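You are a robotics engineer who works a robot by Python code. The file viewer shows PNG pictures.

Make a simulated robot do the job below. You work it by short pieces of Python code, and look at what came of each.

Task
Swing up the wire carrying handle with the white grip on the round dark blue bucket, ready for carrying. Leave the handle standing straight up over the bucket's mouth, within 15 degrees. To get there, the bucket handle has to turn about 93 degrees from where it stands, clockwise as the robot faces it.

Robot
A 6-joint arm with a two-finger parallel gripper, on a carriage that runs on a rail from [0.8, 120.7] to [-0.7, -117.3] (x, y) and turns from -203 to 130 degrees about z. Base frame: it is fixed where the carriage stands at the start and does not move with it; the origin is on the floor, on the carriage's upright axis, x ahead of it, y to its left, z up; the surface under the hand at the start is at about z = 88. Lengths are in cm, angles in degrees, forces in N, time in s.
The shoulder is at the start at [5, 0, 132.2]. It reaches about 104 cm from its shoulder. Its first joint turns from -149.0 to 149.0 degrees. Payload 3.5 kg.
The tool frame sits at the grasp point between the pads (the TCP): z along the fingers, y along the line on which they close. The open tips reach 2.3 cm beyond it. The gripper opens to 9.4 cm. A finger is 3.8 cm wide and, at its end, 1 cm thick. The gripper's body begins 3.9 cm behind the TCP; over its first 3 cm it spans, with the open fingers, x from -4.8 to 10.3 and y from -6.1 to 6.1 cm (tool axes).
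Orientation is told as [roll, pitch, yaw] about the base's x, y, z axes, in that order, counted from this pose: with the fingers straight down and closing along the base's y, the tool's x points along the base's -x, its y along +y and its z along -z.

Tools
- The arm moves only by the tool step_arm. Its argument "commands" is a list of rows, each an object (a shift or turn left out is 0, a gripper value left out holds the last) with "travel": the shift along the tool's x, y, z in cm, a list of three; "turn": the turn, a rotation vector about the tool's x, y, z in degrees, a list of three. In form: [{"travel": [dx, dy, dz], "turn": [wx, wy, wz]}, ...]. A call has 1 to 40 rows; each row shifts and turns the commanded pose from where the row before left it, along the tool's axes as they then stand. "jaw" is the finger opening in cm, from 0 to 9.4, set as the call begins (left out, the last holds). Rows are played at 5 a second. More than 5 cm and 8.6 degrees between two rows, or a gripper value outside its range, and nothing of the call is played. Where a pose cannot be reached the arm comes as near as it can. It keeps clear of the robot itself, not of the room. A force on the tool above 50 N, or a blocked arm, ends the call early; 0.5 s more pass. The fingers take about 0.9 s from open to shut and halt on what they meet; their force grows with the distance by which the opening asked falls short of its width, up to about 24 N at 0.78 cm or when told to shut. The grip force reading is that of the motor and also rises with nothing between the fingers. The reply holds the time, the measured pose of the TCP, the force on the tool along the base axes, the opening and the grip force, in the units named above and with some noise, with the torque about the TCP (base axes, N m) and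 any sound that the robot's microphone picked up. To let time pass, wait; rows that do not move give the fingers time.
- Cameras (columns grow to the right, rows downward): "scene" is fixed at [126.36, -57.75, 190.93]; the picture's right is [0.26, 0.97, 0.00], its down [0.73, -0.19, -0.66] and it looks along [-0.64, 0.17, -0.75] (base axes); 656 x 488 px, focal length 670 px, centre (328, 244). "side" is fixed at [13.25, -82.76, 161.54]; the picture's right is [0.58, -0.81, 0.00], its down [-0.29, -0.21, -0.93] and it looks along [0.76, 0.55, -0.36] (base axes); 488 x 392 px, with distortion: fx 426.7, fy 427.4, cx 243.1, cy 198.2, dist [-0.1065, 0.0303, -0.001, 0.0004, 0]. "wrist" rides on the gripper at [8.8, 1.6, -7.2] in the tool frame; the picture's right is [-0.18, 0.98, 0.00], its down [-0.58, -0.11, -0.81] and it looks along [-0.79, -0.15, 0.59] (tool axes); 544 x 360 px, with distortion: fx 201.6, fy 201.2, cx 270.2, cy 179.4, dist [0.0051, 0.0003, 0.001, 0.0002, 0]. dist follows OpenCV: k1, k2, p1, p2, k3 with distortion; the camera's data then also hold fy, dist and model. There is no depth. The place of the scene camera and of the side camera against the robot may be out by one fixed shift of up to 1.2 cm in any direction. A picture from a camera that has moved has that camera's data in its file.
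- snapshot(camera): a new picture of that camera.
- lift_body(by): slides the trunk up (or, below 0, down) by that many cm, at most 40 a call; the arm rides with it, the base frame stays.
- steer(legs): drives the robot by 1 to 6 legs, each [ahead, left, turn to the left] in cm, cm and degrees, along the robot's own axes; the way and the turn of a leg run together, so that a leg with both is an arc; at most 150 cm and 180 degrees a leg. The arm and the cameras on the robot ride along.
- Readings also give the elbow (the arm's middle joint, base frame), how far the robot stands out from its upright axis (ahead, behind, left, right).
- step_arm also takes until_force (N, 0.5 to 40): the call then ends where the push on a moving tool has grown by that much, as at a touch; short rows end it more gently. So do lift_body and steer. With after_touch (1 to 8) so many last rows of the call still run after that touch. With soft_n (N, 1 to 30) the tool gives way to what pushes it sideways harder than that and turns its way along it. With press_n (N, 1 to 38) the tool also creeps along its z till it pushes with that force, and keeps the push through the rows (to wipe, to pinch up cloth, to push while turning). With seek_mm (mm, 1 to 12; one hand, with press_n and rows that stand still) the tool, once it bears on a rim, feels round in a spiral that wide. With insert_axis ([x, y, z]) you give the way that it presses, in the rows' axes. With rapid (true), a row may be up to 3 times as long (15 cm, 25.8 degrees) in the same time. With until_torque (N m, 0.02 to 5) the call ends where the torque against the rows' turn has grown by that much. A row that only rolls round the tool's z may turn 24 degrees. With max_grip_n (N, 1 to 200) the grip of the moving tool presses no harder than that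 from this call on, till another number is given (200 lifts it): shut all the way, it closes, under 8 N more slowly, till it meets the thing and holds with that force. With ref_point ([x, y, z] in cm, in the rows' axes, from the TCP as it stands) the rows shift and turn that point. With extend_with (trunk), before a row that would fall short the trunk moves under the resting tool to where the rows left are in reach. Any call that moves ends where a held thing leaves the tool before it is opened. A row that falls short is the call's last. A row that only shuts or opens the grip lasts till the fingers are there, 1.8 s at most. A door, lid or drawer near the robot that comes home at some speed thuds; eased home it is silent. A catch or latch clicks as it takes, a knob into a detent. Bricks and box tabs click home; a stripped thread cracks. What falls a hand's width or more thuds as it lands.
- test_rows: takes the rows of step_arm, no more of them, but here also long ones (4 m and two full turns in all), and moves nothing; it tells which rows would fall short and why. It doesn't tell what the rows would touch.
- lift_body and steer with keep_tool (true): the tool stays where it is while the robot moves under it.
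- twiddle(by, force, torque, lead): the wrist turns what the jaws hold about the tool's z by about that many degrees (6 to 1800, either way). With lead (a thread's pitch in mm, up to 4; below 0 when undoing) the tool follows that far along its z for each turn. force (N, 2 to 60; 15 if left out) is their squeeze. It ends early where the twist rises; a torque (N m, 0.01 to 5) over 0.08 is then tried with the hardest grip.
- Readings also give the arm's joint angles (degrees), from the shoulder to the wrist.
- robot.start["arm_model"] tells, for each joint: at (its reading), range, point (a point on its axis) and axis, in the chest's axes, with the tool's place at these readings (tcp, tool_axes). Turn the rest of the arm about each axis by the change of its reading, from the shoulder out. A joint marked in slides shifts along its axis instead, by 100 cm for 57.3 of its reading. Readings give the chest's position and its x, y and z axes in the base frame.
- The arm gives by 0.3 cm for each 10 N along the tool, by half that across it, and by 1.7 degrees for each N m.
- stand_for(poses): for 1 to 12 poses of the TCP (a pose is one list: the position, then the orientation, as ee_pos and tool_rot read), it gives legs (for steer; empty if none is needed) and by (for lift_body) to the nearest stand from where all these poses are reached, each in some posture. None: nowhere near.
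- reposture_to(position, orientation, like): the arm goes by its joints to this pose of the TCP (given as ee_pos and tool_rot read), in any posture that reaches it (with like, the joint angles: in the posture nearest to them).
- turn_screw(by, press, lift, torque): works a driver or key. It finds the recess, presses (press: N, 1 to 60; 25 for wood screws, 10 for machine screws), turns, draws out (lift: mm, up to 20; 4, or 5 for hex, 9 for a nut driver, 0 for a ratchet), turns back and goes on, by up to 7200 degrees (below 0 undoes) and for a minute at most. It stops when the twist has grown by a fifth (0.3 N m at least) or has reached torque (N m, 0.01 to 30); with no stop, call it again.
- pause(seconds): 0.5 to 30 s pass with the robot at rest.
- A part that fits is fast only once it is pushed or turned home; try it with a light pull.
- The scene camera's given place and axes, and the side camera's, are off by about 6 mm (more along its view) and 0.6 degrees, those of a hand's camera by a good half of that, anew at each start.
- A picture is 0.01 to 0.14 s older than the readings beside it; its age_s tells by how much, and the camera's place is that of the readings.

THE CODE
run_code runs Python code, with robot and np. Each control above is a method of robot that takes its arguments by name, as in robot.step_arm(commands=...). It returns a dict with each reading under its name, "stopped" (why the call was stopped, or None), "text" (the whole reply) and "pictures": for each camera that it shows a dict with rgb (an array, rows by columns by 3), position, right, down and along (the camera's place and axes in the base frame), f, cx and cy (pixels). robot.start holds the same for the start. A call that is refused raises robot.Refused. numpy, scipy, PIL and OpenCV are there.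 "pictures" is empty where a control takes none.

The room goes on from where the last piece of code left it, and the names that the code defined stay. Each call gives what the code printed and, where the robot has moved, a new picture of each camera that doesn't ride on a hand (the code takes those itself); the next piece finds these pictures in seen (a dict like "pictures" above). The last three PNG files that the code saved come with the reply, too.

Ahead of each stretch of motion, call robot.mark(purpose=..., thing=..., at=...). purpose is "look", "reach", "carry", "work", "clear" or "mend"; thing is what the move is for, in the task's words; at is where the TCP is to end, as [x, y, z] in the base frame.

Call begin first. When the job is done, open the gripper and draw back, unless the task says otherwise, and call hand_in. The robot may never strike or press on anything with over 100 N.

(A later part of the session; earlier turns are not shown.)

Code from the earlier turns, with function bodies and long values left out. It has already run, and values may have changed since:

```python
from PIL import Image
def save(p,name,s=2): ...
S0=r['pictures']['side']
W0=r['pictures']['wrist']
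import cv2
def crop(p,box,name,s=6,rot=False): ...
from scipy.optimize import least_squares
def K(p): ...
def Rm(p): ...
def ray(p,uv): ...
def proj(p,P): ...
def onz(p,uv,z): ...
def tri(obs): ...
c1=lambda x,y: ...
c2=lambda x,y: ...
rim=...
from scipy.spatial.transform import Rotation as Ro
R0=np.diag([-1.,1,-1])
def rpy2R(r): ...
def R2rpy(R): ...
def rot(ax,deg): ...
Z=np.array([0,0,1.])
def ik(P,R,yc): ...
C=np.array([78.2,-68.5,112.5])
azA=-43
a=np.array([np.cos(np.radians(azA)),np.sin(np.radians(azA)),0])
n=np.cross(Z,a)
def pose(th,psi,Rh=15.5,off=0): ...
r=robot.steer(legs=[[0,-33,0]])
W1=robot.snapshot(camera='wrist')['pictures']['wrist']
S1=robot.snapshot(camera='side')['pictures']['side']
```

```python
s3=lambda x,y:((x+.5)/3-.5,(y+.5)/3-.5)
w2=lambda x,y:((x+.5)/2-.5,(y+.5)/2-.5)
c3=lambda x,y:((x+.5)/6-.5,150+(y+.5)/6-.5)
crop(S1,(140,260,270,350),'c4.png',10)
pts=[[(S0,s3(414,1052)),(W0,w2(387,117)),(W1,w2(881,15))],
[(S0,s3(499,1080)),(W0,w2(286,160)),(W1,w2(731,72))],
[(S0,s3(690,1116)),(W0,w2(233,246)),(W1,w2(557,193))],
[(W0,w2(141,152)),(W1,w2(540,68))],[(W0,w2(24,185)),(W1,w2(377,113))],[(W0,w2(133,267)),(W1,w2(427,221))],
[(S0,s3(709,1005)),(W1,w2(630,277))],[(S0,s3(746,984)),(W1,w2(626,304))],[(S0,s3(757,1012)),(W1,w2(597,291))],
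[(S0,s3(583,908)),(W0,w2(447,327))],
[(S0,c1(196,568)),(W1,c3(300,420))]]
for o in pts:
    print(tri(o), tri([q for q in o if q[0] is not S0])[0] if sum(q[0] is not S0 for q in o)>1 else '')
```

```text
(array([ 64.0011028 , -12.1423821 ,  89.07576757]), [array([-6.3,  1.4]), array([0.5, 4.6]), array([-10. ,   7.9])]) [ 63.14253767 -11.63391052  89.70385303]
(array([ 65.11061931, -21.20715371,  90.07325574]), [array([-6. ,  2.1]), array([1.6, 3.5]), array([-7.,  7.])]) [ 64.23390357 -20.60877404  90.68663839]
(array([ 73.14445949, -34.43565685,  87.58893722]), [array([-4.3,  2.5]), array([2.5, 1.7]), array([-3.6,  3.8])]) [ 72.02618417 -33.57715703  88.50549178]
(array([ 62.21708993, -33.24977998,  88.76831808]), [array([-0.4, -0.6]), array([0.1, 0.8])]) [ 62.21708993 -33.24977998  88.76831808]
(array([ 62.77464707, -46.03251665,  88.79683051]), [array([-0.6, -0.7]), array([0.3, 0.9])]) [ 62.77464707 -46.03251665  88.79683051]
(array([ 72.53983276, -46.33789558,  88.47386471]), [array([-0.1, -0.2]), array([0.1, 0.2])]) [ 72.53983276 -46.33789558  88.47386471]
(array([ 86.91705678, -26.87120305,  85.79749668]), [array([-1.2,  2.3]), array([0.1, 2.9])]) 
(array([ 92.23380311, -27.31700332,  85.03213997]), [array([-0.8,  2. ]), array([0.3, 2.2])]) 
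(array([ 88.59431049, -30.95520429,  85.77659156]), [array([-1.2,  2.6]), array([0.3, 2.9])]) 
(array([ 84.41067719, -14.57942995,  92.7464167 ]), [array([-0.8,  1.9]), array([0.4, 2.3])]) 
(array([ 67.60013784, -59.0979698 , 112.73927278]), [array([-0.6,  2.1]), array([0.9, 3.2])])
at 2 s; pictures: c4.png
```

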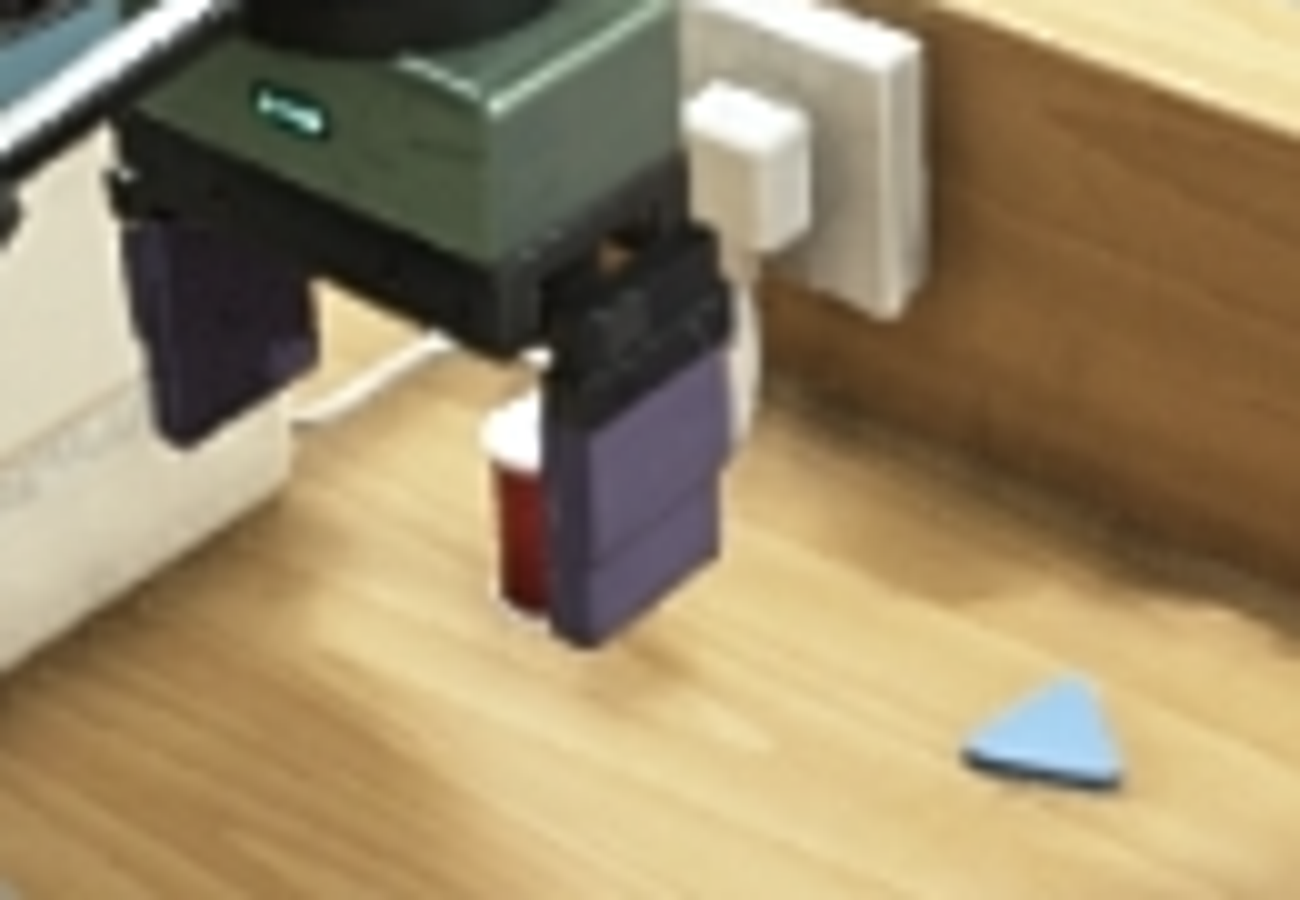

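```python
c4=lambda x,y:(140+(x+.5)/10-.5,260+(y+.5)/10-.5)
def tag(p,kind,rd): p['kind']=kind; p['P']=np.array(rd['ee_pos']); p['R']=rpy2R(rd['tool_rot']); return p
r1=r
tag(S0,'s',robot.start);tag(W0,'w',robot.start);tag(S1,'s',r1);tag(W1,'w',r1)
def corr(p,x):
    d=x[:6] if p['kind']=='s' else x[6:12]
    R=Rm(p); q=dict(p); q['position']=p['position']+R.T@d[:3]
    R2=Ro.from_rotvec(np.radians(d[3:6])).as_matrix()@R; q['right'],q['down'],q['along']=R2; return q
known=[(S1,(1.9,-5.7,2.3),c4(592,650)),(S1,(-1.9,-5.7,2.3),c4(720,555)),(S1,(1.9,4.7,2.3),c4(188,450)),(S1,(-1.9,4.7,2.3),c4(318,358)),
(S0,(1.9,-5.7,2.3),s3(266,806)),(S0,(-1.9,-5.7,2.3),s3(305,785)),(S0,(1.9,4.7,2.3),s3(195,765)),(S0,(-1.9,4.7,2.3),s3(229,745)),
(W0,(1.9,-4.7,2.3),w2(360,255)),(W0,(-1.9,-4.7,2.3),w2(420,337)),(W0,(1.9,4.7,2.3),w2(724,194)),(W0,(-1.9,4.7,2.3),w2(702,298))]
X0=np.array([tri(o)[0] for o in pts])
def res(x):
    X=x[13:].reshape(-1,3); e=[x[:3]/.9,x[3:6]/.5,x[6:9]/.3,x[9:12]/.3,[(x[12]-88)/.5]]
    for o,P in zip(pts,X):
        for p,uv in o: e.append((proj(corr(p,x),P)[0]-uv)/.8)
    for p,t,uv in known: e.append((proj(corr(p,x),p['P']+p['R']@np.array(t))[0]-uv)/(1 if p['kind']=='s' else 2))
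    e.append((X[2:6,2]-x[12]-.2)/.2); e.append((X[6:9,2]-x[12]-.5)/.3)
    return np.concatenate(e)
f=least_squares(res,np.r_[np.zeros(12),88,X0.ravel()]); cx=f.x[:12]
print(f.x[:13].round(2),np.sqrt(np.mean(f.fun**2))); print(f.x[13:].reshape(-1,3).round(1)); print(f.fun[-31:].round(1))
Sc,W0c,W1c=corr(S0,cx),corr(W0,cx),corr(W1,cx); lug=f.x[-3:]
ang=np.radians(np.arange(0,360,.25))
def dcirc(p,uvs,c,r,z):
    U=proj(p,np.c_[c[0]+r*np.cos(ang),c[1]+r*np.sin(ang),np.full(len(ang),z)])
    out=[]
    for uv in uvs:
        i=np.argmin(((U-uv)**2).sum(1)); t=U[(i+1)%len(U)]-U[i-1]; t/=np.linalg.norm(t); d=uv-U[i]; out.append(t[0]*d[1]-t[1]*d[0])
    return np.array(out)
rimS=rim[:13]; rimW1=[c3(0,740),c3(150,764),c3(300,783),c3(450,793),c3(600,798)]; rimW0=[c2(0,1012),c2(70,1009),c2(120,995),c2(141,968)]
footW0=[c2(*q) for q in [(0,90),(100,115),(200,155),(300,210),(380,268),(425,320)]]; footW1=[w2(*q) for q in[(185,216),(215,210),(250,215),(300,232),(335,254)]]
def rb(x): return np.concatenate([dcirc(Sc,rimS,x,x[2],x[3]),dcirc(W1c,rimW1,x,x[2],x[3]),dcirc(W0c,rimW0,x,x[2],x[3]),dcirc(W0c,footW0,x,x[4],f.x[12]),dcirc(W1c,footW1,x,x[4],f.x[12])])
g=least_squares(rb,[78,-68,13.8,115.3,11]); print(g.x.round(2),g.fun.round(1))
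d=g.x[:2]-lug[:2]; print('lug',lug,np.hypot(*d),np.degrees(np.arctan2(d[1],d[0])))
for z in(111.5,112,112.5,113): print(z,[onz(W0c,c2(*q),z).round(1) for q in[(175,890),(110,862),(235,915)]])
```

```text
[-3.400e-01  2.400e-01 -5.000e-02  1.500e-01  7.100e-01 -4.600e-01
  3.000e-02 -3.600e-01  8.000e-01  2.200e-01  1.500e-01 -1.400e-01
  8.775e+01] 0.5495213042089659
[[ 63.7 -11.8  89. ]
 [ 64.8 -20.7  90. ]
 [ 72.5 -33.7  87.9]
 [ 62.7 -33.4  88. ]
 [ 63.2 -46.2  88. ]
 [ 72.9 -46.4  87.9]
 [ 83.5 -27.4  88.3]
 [ 88.  -28.   88.1]
 [ 85.2 -31.2  88.2]
 [ 82.7 -13.8  93.4]
 [ 67.  -57.9 112.3]]
[-0.3 -0.1  0.5 -0.9  0.1 -0.2  1.   0.1  0.  -0.4  0.8 -0.1 -1.7  0.1
  0.5  0.8  1.1 -1.1  0.5 -0.3 -0.8 -0.5 -0.4  0.7 -0.5  0.3  0.3 -0.1
  0.3 -0.4 -0.2]
[ 78.32 -66.98  13.86 114.05  10.15] [-0.2 -0.9 -0.4 -0.2 -0.2 -0.2 -0.3 -0.3 -0.8 -1.4 -1.1 -0.4  0.2  1.
  1.3  1.5  0.9  0.2  1.   1.1  0.3  3.6 -1.1 -0.2 -0.2 -0.7 -0.7 -0.2
  1.2  0.8 -0.3 -0.3 -0.4]
lug [ 67.00682473 -57.90878667 112.26327878] 14.502234771368187 -38.73536602480468
111.5 [array([ 87.4, -56. , 111.5]), array([ 83.9, -53.7, 111.5]), array([ 91.1, -58.3, 111.5])]
112 [array([ 85.7, -53.1, 112. ]), array([ 82.4, -50.9, 112. ]), array([ 89.1, -55.3, 112. ])]
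112.5 [array([ 84. , -50.3, 112.5]), array([ 80.8, -48.2, 112.5]), array([ 87.2, -52.4, 112.5])]
113 [array([ 82.2, -47.4, 113. ]), array([ 79.3, -45.4, 113. ]), array([ 85.3, -49.4, 113. ])]
at 2 s; pictures: none, as the robot has not moved
```

```python
print('wall',onz(W1c,w2(511,352),87.8), onz(Sc,s3(945,1008),87.8))
C=np.array([78.3,-67.0,112.3]); azA=-39
a=np.array([np.cos(np.radians(azA)),np.sin(np.radians(azA)),0]); n=np.cross(Z,a)
def ori(beta,psi):
    rad=rot(a,beta)@n; c,s=np.cos(np.radians(psi)),np.sin(np.radians(psi))
    zt=a*c-rad*s; xt=-(rad*c+a*s); return np.array([xt,np.cross(zt,xt),zt]).T
def rows_from(P,R,poses):
    rows=[]
    for P2,R2 in poses:
        rows.append({'travel':(R.T@(P2-P)).round(4).tolist(),'turn':Ro.from_matrix(R.T@R2).as_rotvec(degrees=True).round(4).tolist()}); P,R=P2,R2
    return rows
def cur(r): return np.array(r['ee_pos']),rpy2R(r['tool_rot'])
sm=lambda t:t*t*(3-2*t)
P,R=cur(r1); Wp=P-17.2*R[:,2]; R2=ori(38,62); W2=np.array([89,-34.5,Wp[2]])
rv=Ro.from_matrix(R2@R.T).as_rotvec(); N=14; poses=[]
for i in range(1,N+1):
    s=sm(i/N); Ri=Ro.from_rotvec(rv*s).as_matrix()@R; poses.append((Wp+(W2-Wp)*s+17.2*Ri[:,2],Ri))
rows=rows_from(P,R,poses); print(poses[-1][0],ik(*poses[-1],-33.5))
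t=robot.test_rows(commands=rows); print(t['text'])
if 'every row' in t['text']:
    for dz in(0.8,2.2,4,6,7.5,8): poses.append((poses[N-1][0]-dz*Z,R2))
    rows=rows_from(P,R,poses)
    robot.mark(purpose='reach',thing='white grip of the bucket handle',at=poses[-1][0].round(1).tolist())
    r2=robot.step_arm(commands=rows); print(r2['text'])
    W2p=tag(robot.snapshot(camera='wrist')['pictures']['wrist'],'w',r2); save(W2p,'w2.png',2)
    S2=tag(robot.snapshot(camera='side')['pictures']['side'],'s',r2); save(S2,'s2.png',3)
```

```text
wall [ 94.88886932 -43.76672681  87.8       ] [ 95.50941701 -44.01090854  87.8       ]
[ 87.74412991 -48.8820308  122.79008234] (1, np.float64(84.0), array([ 89. , -34.5, 132.1]), [array([-57., -94.,  22.]), array([ 123.,   94., -158.])])
every row is in reach
t: 5.1
ee_pos: [87.68, -48.62, 122.81]
tool_rot: [-55.5, -16.8, -16.0]
force: [-0.5, -0.4, -0.1]
wrist_torque: [0.0, -0.01, 0.01]
gripper_width: 9.4
gripper_force: 0.1
joint angles: [0.5, 0.0, 12.6, 12.6, -57.1, -93.5, 22.3]
elbow: [78.69, -34.11, 132.2]
out of reach, approached as far as the arm can: row 15 (row 15: the arm is stretched; short by 0.7 cm and 0.0 degrees)
joints allow a turn about the tool's z of: [150.0, -190.0]
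trunk travel left (down, up): [-84.7, 12.3]
robot x, y, heading: [0.12, -33.52, -0.1]
stands out: [93.5, 28.7, 175.2, 104.9]
chest position: [-0.18, -33.39, 132.12]
chest axes: [[1.0, -0.0016, 0.0], [0.0016, 1.0, 0.0], [0.0, 0.0, 1.0]]
at 5 s; pictures: scene, side, w2.png, s2.png
```

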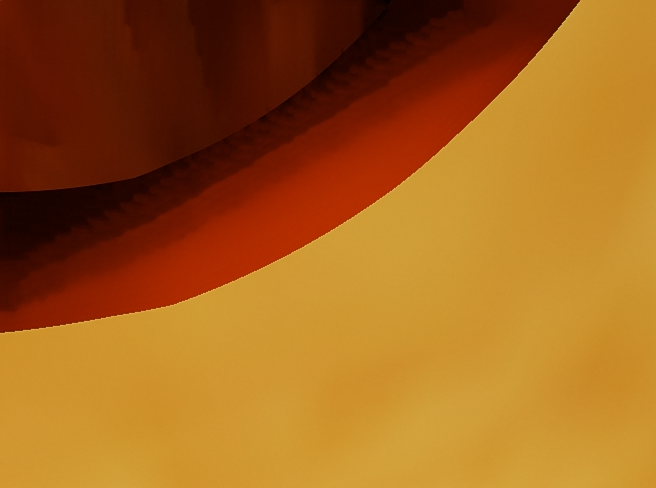

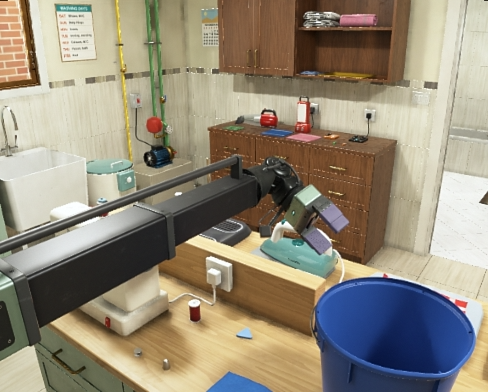

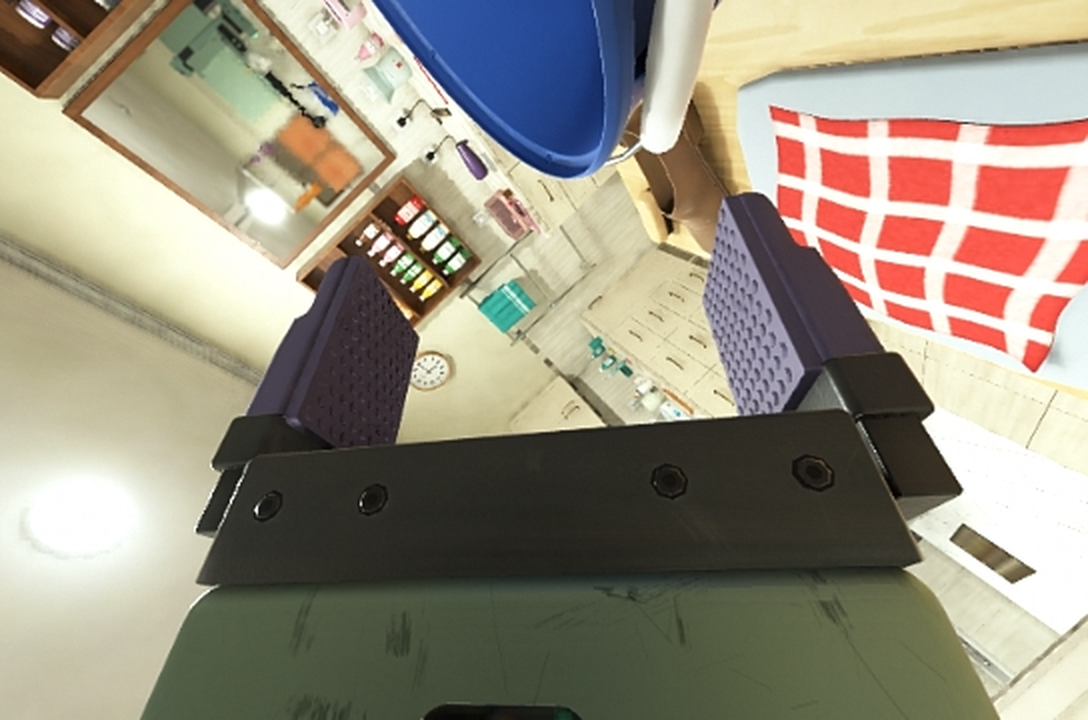

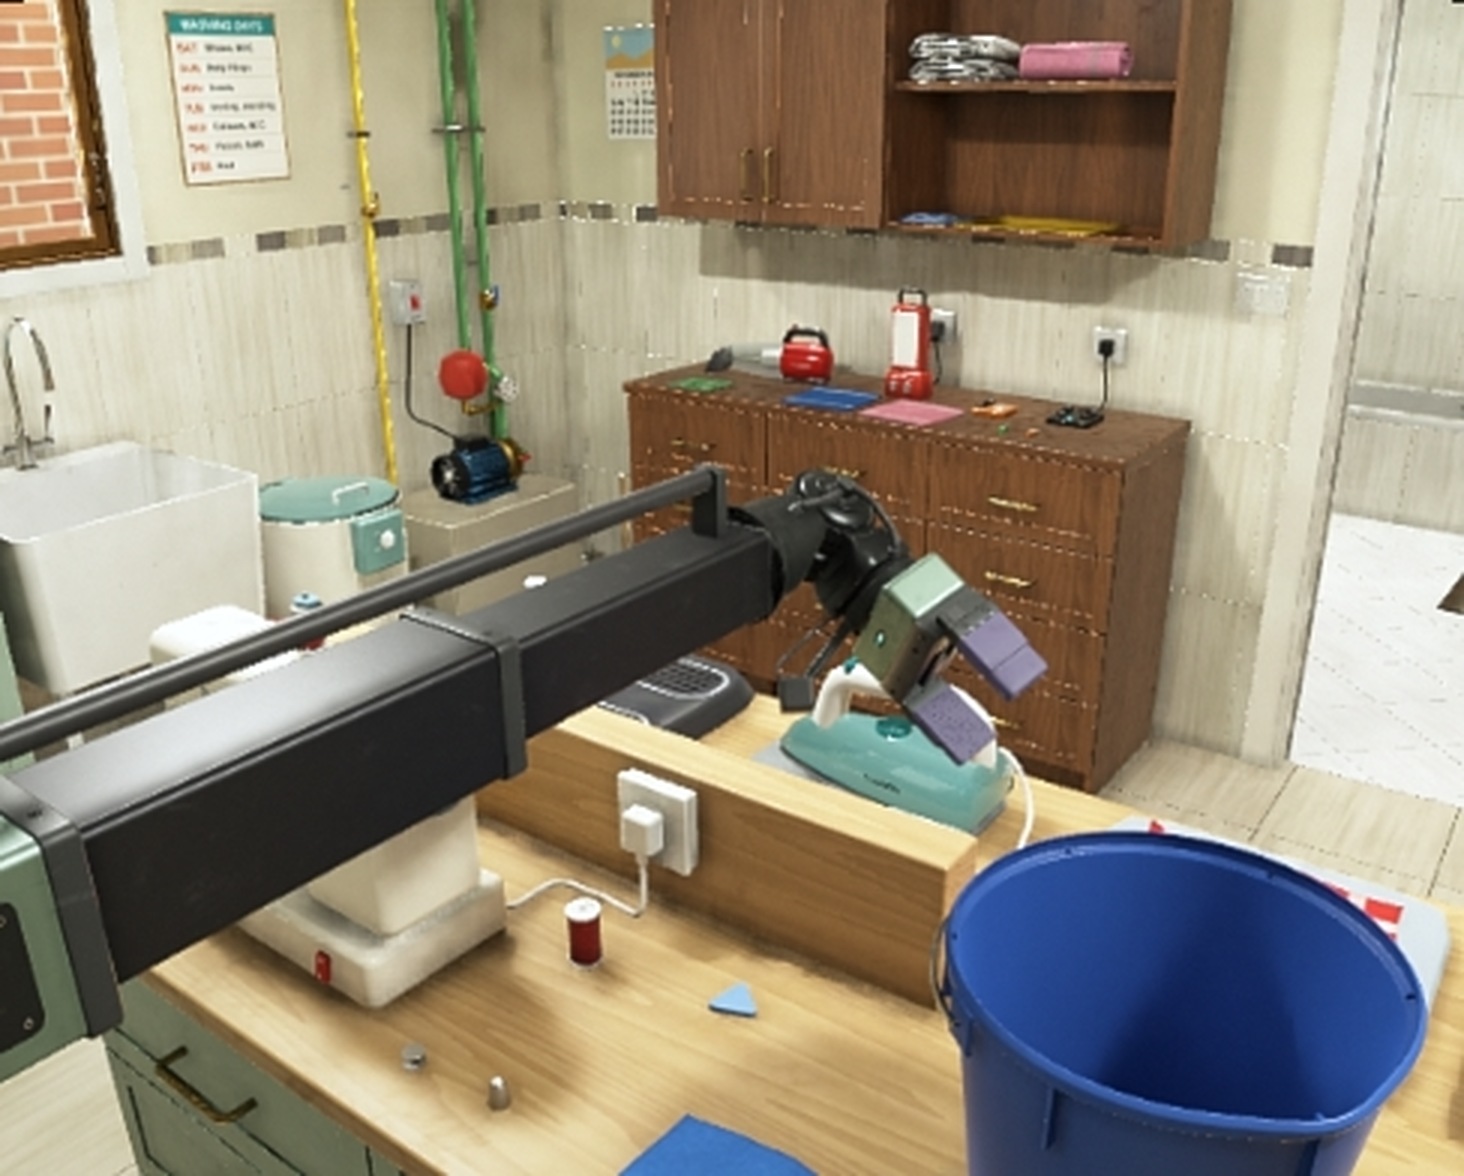

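```python
def model_lines(C,azA,th,Rh=15.0,Rr=13.86,zr=114.05,gl=4.5,gr=.9):
    a=np.array([np.cos(np.radians(azA)),np.sin(np.radians(azA)),0]); n=np.cross(Z,a); rad=rot(a,th)@n; tg=np.cross(a,rad)
    t=np.linspace(0,2*np.pi,120); h=np.linspace(0,np.pi,60)
    L=[np.c_[C[0]+Rr*np.cos(t),C[1]+Rr*np.sin(t),np.full(120,zr)], C+np.outer(np.cos(h),a)*14.5+np.outer(np.sin(h),rad)*Rh]
    for s in(-gl,gl): L.append(C+Rh*rad+s*a+gr*(np.outer(np.cos(t),rad)+np.outer(np.sin(t),tg)))
    return L
def overlay(p,L,name,box=None,s=3):
    pc=corr(p,cx); H,W=p['rgb'].shape[:2]; box=box or (0,0,W,H)
    im=np.array(Image.fromarray(p['rgb']).crop(box).resize(((box[2]-box[0])*s,(box[3]-box[1])*s),Image.BICUBIC))
    for l in L:
        ok=(l-pc['position'])@pc['along']>1
        if not ok.any(): continue
        U=(proj(pc,l[ok])-box[:2]+.5)*s-.5
        for u in U:
            if abs(u).max()<5000: cv2.circle(im,(int(round(u[0])),int(round(u[1]))),1,(255,0,0),-1)
    Image.fromarray(im).save(name)
L=model_lines(C,azA,-3)
overlay(W2p,L,'o2.png',(170,0,390,110),6); crop(W2p,(170,0,390,110),'c5.png',6); crop(S2,(250,170,370,270),'c6.png',10)
```

```text
at 5 s; pictures: o2.png, c5.png, c6.png
```

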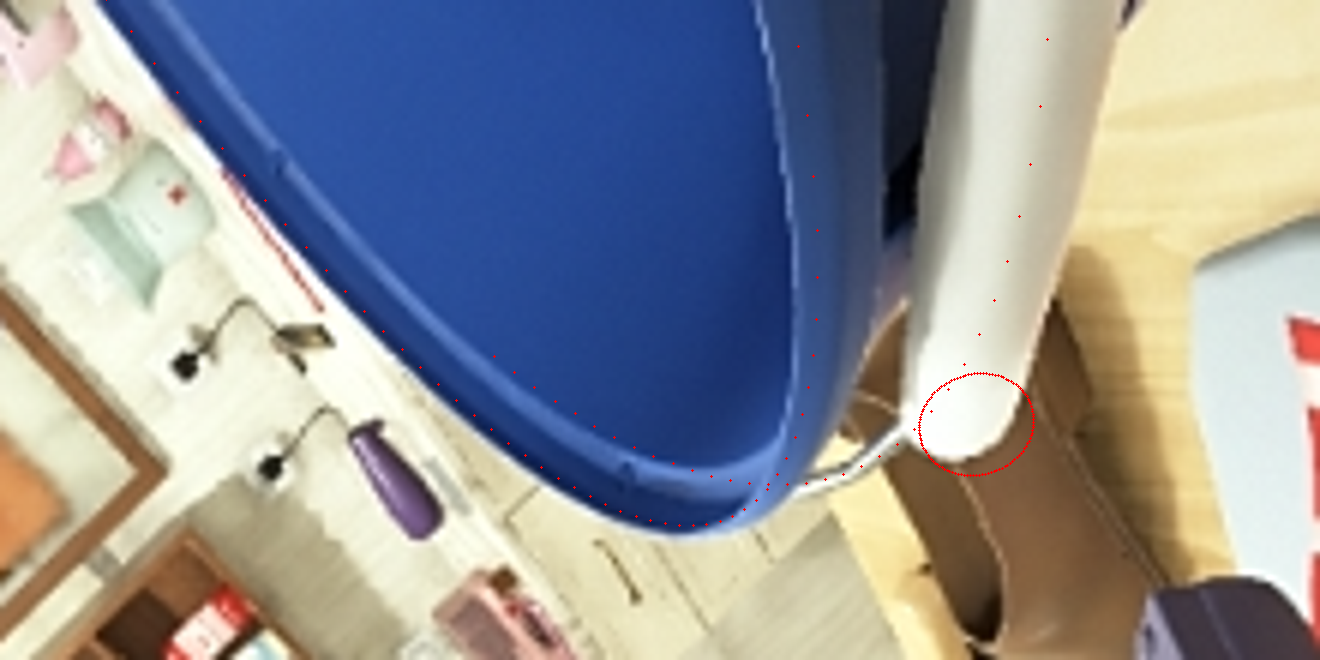

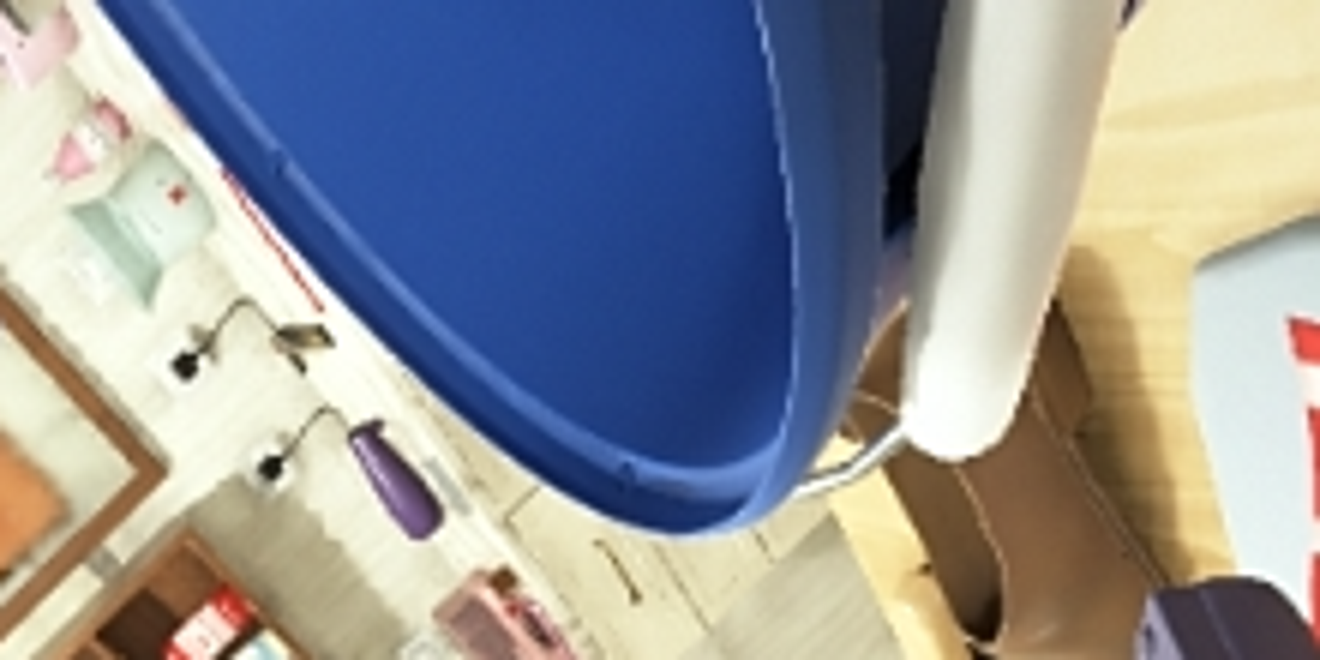

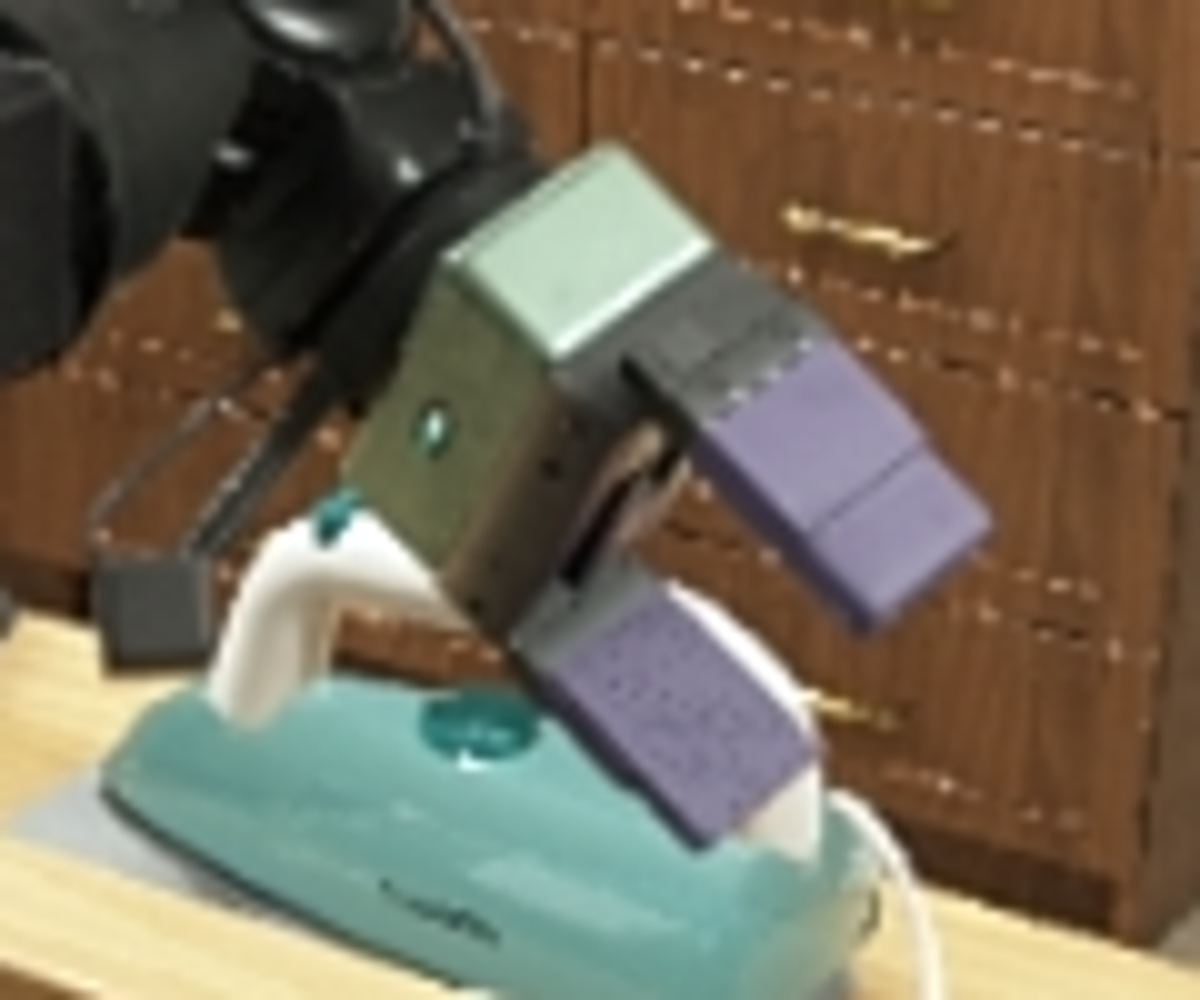

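```python
robot.mark(purpose='reach',thing='white grip of the bucket handle',at=[87.7,-48.6,113.3])
r3=robot.lift_body(by=-9.5); print(r3['text'])
W3=tag(robot.snapshot(camera='wrist')['pictures']['wrist'],'w',r3); overlay(W3,L,'o3.png',None,2)
S3=tag(robot.snapshot(camera='side')['pictures']['side'],'s',r3); overlay(S3,L,'os3.png',(240,200,488,392),5)
crop(W3,(100,0,340,160),'c7.png',5)
```

```text
t: 6.7
ee_pos: [87.72, -48.67, 113.31]
tool_rot: [-55.5, -16.8, -16.0]
force: [0.2, 0.2, 0.6]
wrist_torque: [-0.02, 0.01, 0.01]
gripper_width: 9.4
gripper_force: 0.0
joint angles: [0.6, 0.0, 12.6, 12.6, -57.1, -93.4, 22.3]
elbow: [79.13, -34.46, 122.68]
trunk travel left (down, up): [-75.2, 21.8]
robot x, y, heading: [0.12, -33.52, -0.1]
stands out: [93.5, 28.7, 175.2, 104.9]
chest position: [-0.24, -33.38, 122.65]
chest axes: [[1.0, -0.0016, 0.0001], [0.0016, 1.0, 0.0], [-0.0001, 0.0, 1.0]]
at 7 s; pictures: scene, side, o3.png, os3.png, c7.png
```

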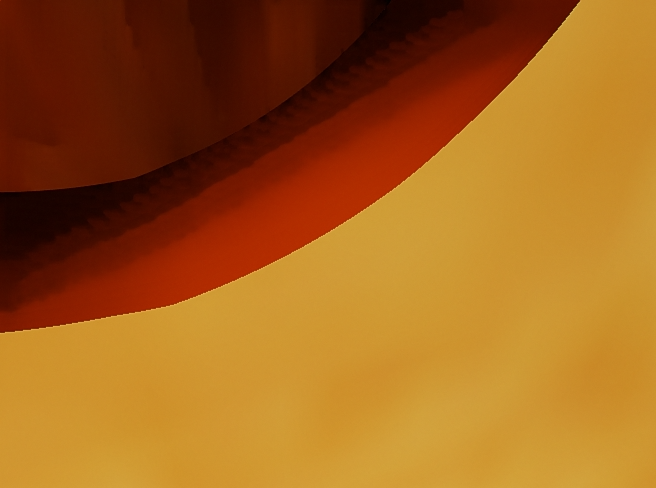

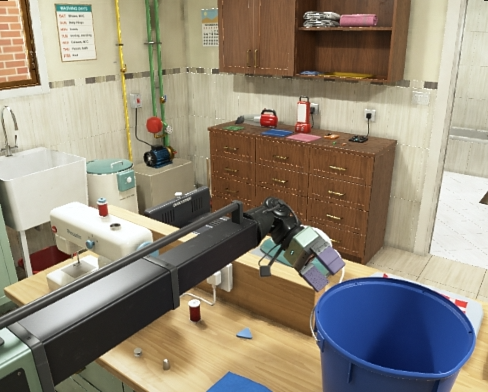

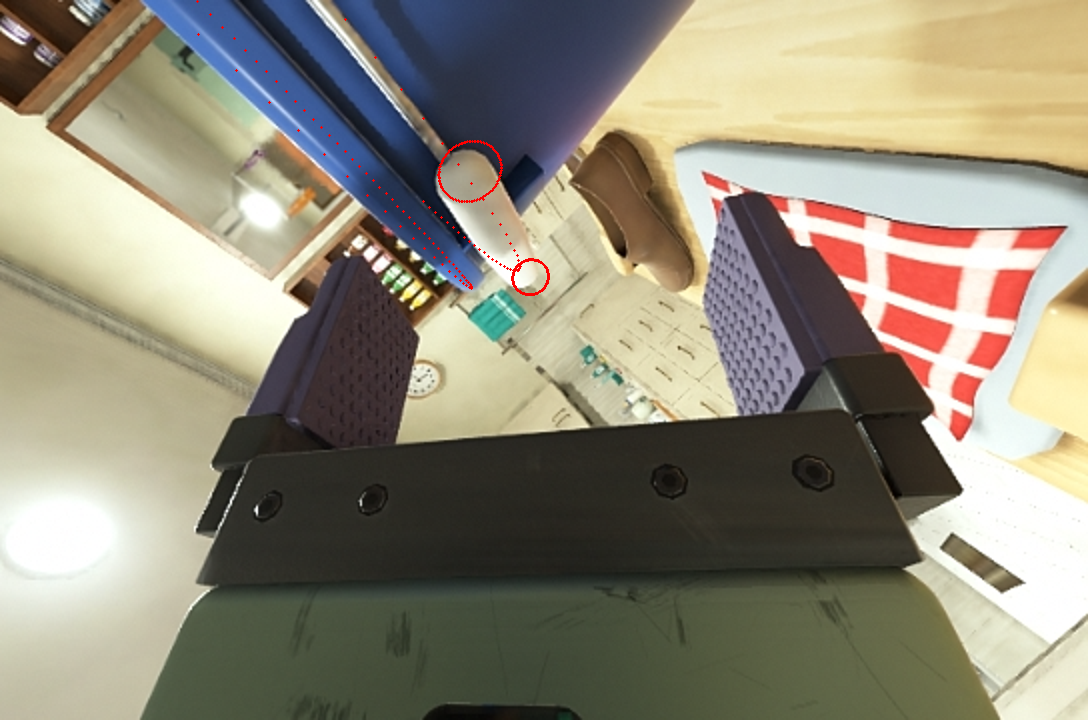

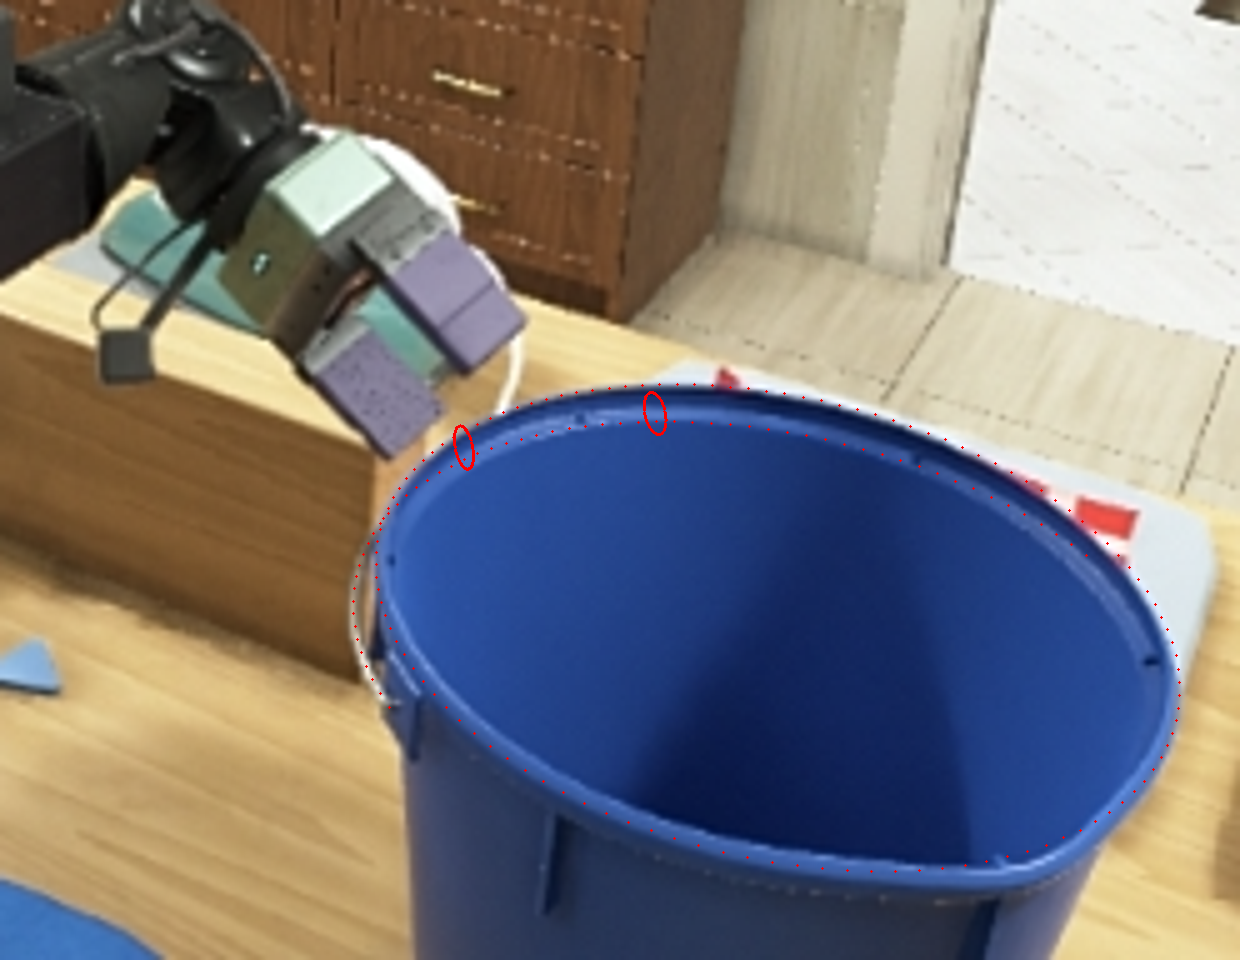

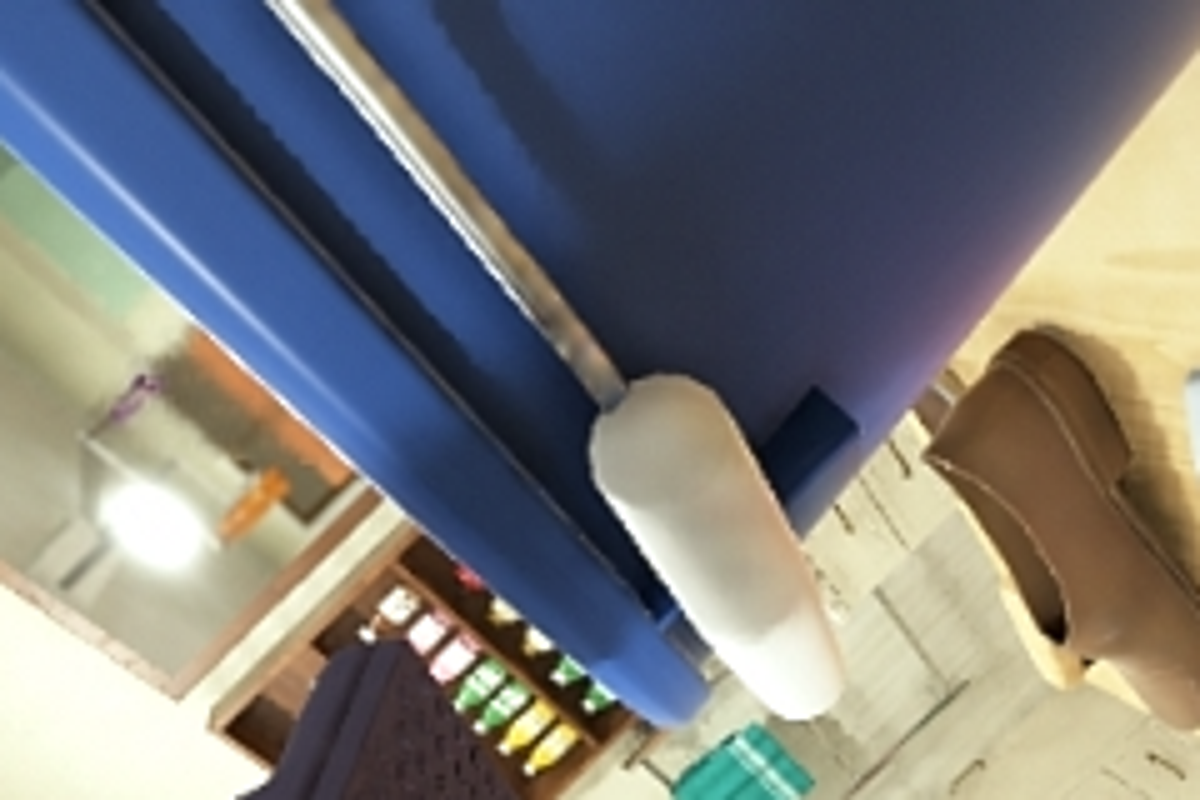

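```python
c5=lambda x,y:(170+(x+.5)/6-.5,(y+.5)/6-.5)
c7=lambda x,y:(100+(x+.5)/5-.5,(y+.5)/5-.5)
W2c,W3c=corr(W2p,cx),corr(W3,cx)
def rays(p,uvs): return [(p['position'],ray(p,uv)) for uv in uvs]
sl=rays(W3c,[c7(*q) for q in[(592,440),(596,490),(640,560),(700,640),(760,703),(800,720),(838,700),(843,665),(812,580),(770,480),(725,405),(680,375),(640,378)]])+rays(W2c,[c5(*q) for q in[(947,5),(928,130),(912,280),(902,410),(950,459),(1000,437),(1040,330),(1085,180),(1120,30)]])
sl0=rays(W0c,[c2(*q) for q in[(97,875),(150,838),(215,868),(255,912),(215,941),(140,920)]])
wi=rays(W3c,[c7(*q) for q in[(300,3),(385,110),(470,215),(545,305),(605,385)]])+rays(W2c,[c5(*q) for q in[(890,440),(848,473),(805,489)]])
wi1=rays(W1c,[c3(*q) for q in[(400,432),(520,450),(630,467)]])+rays(Sc,[c1(*q) for q in[(165,350),(146,420),(152,480),(178,540)]])
rt=rays(W3c,[c7(*q) for q in[(0,142),(150,277),(300,410),(450,553),(600,690)]])+rays(W2c,[c5(*q) for q in[(95,0),(250,200),(420,380),(560,490),(690,536)]])
rbm=rays(W3c,[c7(*q) for q in[(82,0),(250,180),(430,375),(600,560),(680,650),(710,690)]])+rays(W2c,[c5(*q) for q in[(881,20),(885,150),(880,290),(850,385)]])
def rd(Rs,curve):
    out=[]
    for o,d in Rs:
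        v=curve-o; v=v-np.outer(v@d,d); s=v[1:]-v[:-1]; t=np.clip(-(v[:-1]*s).sum(1)/((s*s).sum(1)+1e-12),0,1); out.append(np.linalg.norm(v[:-1]+s*t[:,None],axis=1).min())
    return np.array(out)
def hcurve(x,th,lo,hi,m=200):
    a=np.array([np.cos(np.radians(x[3])),np.sin(np.radians(x[3])),0]); rad=rot(a,th)@np.cross(Z,a); h=np.radians(np.linspace(lo,hi,m))
    return x[:3]+np.outer(np.sin(h),a)*x[10]+np.outer(np.cos(h),rad)*x[4]
def circ(x,r,z): return np.c_[x[0]+r*np.cos(ang[::4]),x[1]+r*np.sin(ang[::4]),np.full(len(ang[::4]),z)]
def rh(x):
    s=hcurve(x,x[11],-x[6],x[6]); w=hcurve(x,x[11],-90,90)
    return np.concatenate([(rd(sl,s)-x[5])/.05,(rd(sl0,s)-x[5])/.3,rd(wi,w)/.05,rd(wi1,w)/.25,(rd(rt,circ(x,x[7]-.3,x[8]-.3))-.3)/.07,(rd(rbm,circ(x,x[7]-.15,x[9]+.15))-.15)/.07,(w[0]-lug)/.3,(x[:2]-g.x[:2])/.3,[(x[7]-14)/.15,(x[11]+3)/1]])
h=least_squares(rh,[78.3,-67,112.3,-39,15,.9,15,14.05,114.35,113.2,14.8,-3]); hx=h.x
print(dict(zip('x y z az Rh r half Rr ztop zbot Ra th'.split(),hx.round(2)))); print(h.fun.round(1))
C=hx[:3].copy(); azA=hx[3]; a=np.array([np.cos(np.radians(azA)),np.sin(np.radians(azA)),0]); n=np.cross(Z,a)
loc=lambda P:np.round(np.c_[(np.atleast_2d(P)-C)@a,(np.atleast_2d(P)-C)@n,np.atleast_2d(P)[:,2]],2)
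for q in[(860,428),(818,384)]:
    d=ray(W3c,c7(*q));o=W3c['position']; print('rib',loc(o+d*(-(o-C)@a)/(d@a)))
L=[hcurve(hx,hx[11],-90,90),circ(hx,hx[7],hx[8]),circ(hx,hx[7],hx[9])]
P,R=cur(r3); tips=np.array([P+R@np.array([x,y,2.3]) for x in np.linspace(-1.9,1.9,12) for y in(-4.7,4.7,5.7,-5.7)])
overlay(W3,L+[tips],'o3.png',(100,0,420,200),4); overlay(S3,L+[tips],'os3.png',(240,200,488,392),5)
```

```text
{'x': np.float64(78.43), 'y': np.float64(-66.94), 'z': np.float64(112.21), 'az': np.float64(-39.33), 'Rh': np.float64(14.8), 'r': np.float64(0.98), 'half': np.float64(14.07), 'Rr': np.float64(13.95), 'ztop': np.float64(114.36), 'zbot': np.float64(113.06), 'Ra': np.float64(14.51), 'th': np.float64(-1.97)}
[-1.2 -1.5  0.1  1.8 -1.6  0.3  1.8 -0.1 -2.1  0.5  0.7  1.2  0.6 -2.
  2.   1.4 -3.7  3.1  4.5 -1.8 -2.8 -1.1 -0.4  0.5 -0.3  0.2 -0.3  0.3
  0.2  0.5  0.4  0.2  0.   2.7  0.9  0.4  0.1  0.2  0.4  0.4  0.1  0.1
  0.1  0.4 -0.  -0.6  0.2  1.5 -0.3  0.3 -0.3 -0.8 -0.7  0.   0.1 -0.
  0.  -0.1 -0.9  0.6  0.3  1.  -0.8  0.7  0.6 -0.2  0.4  0.1 -0.3  1. ]
rib [[  0.    13.76 108.62]]
rib [[  0.    12.7  108.56]]
at 7 s; pictures: o3.png, os3.png
```

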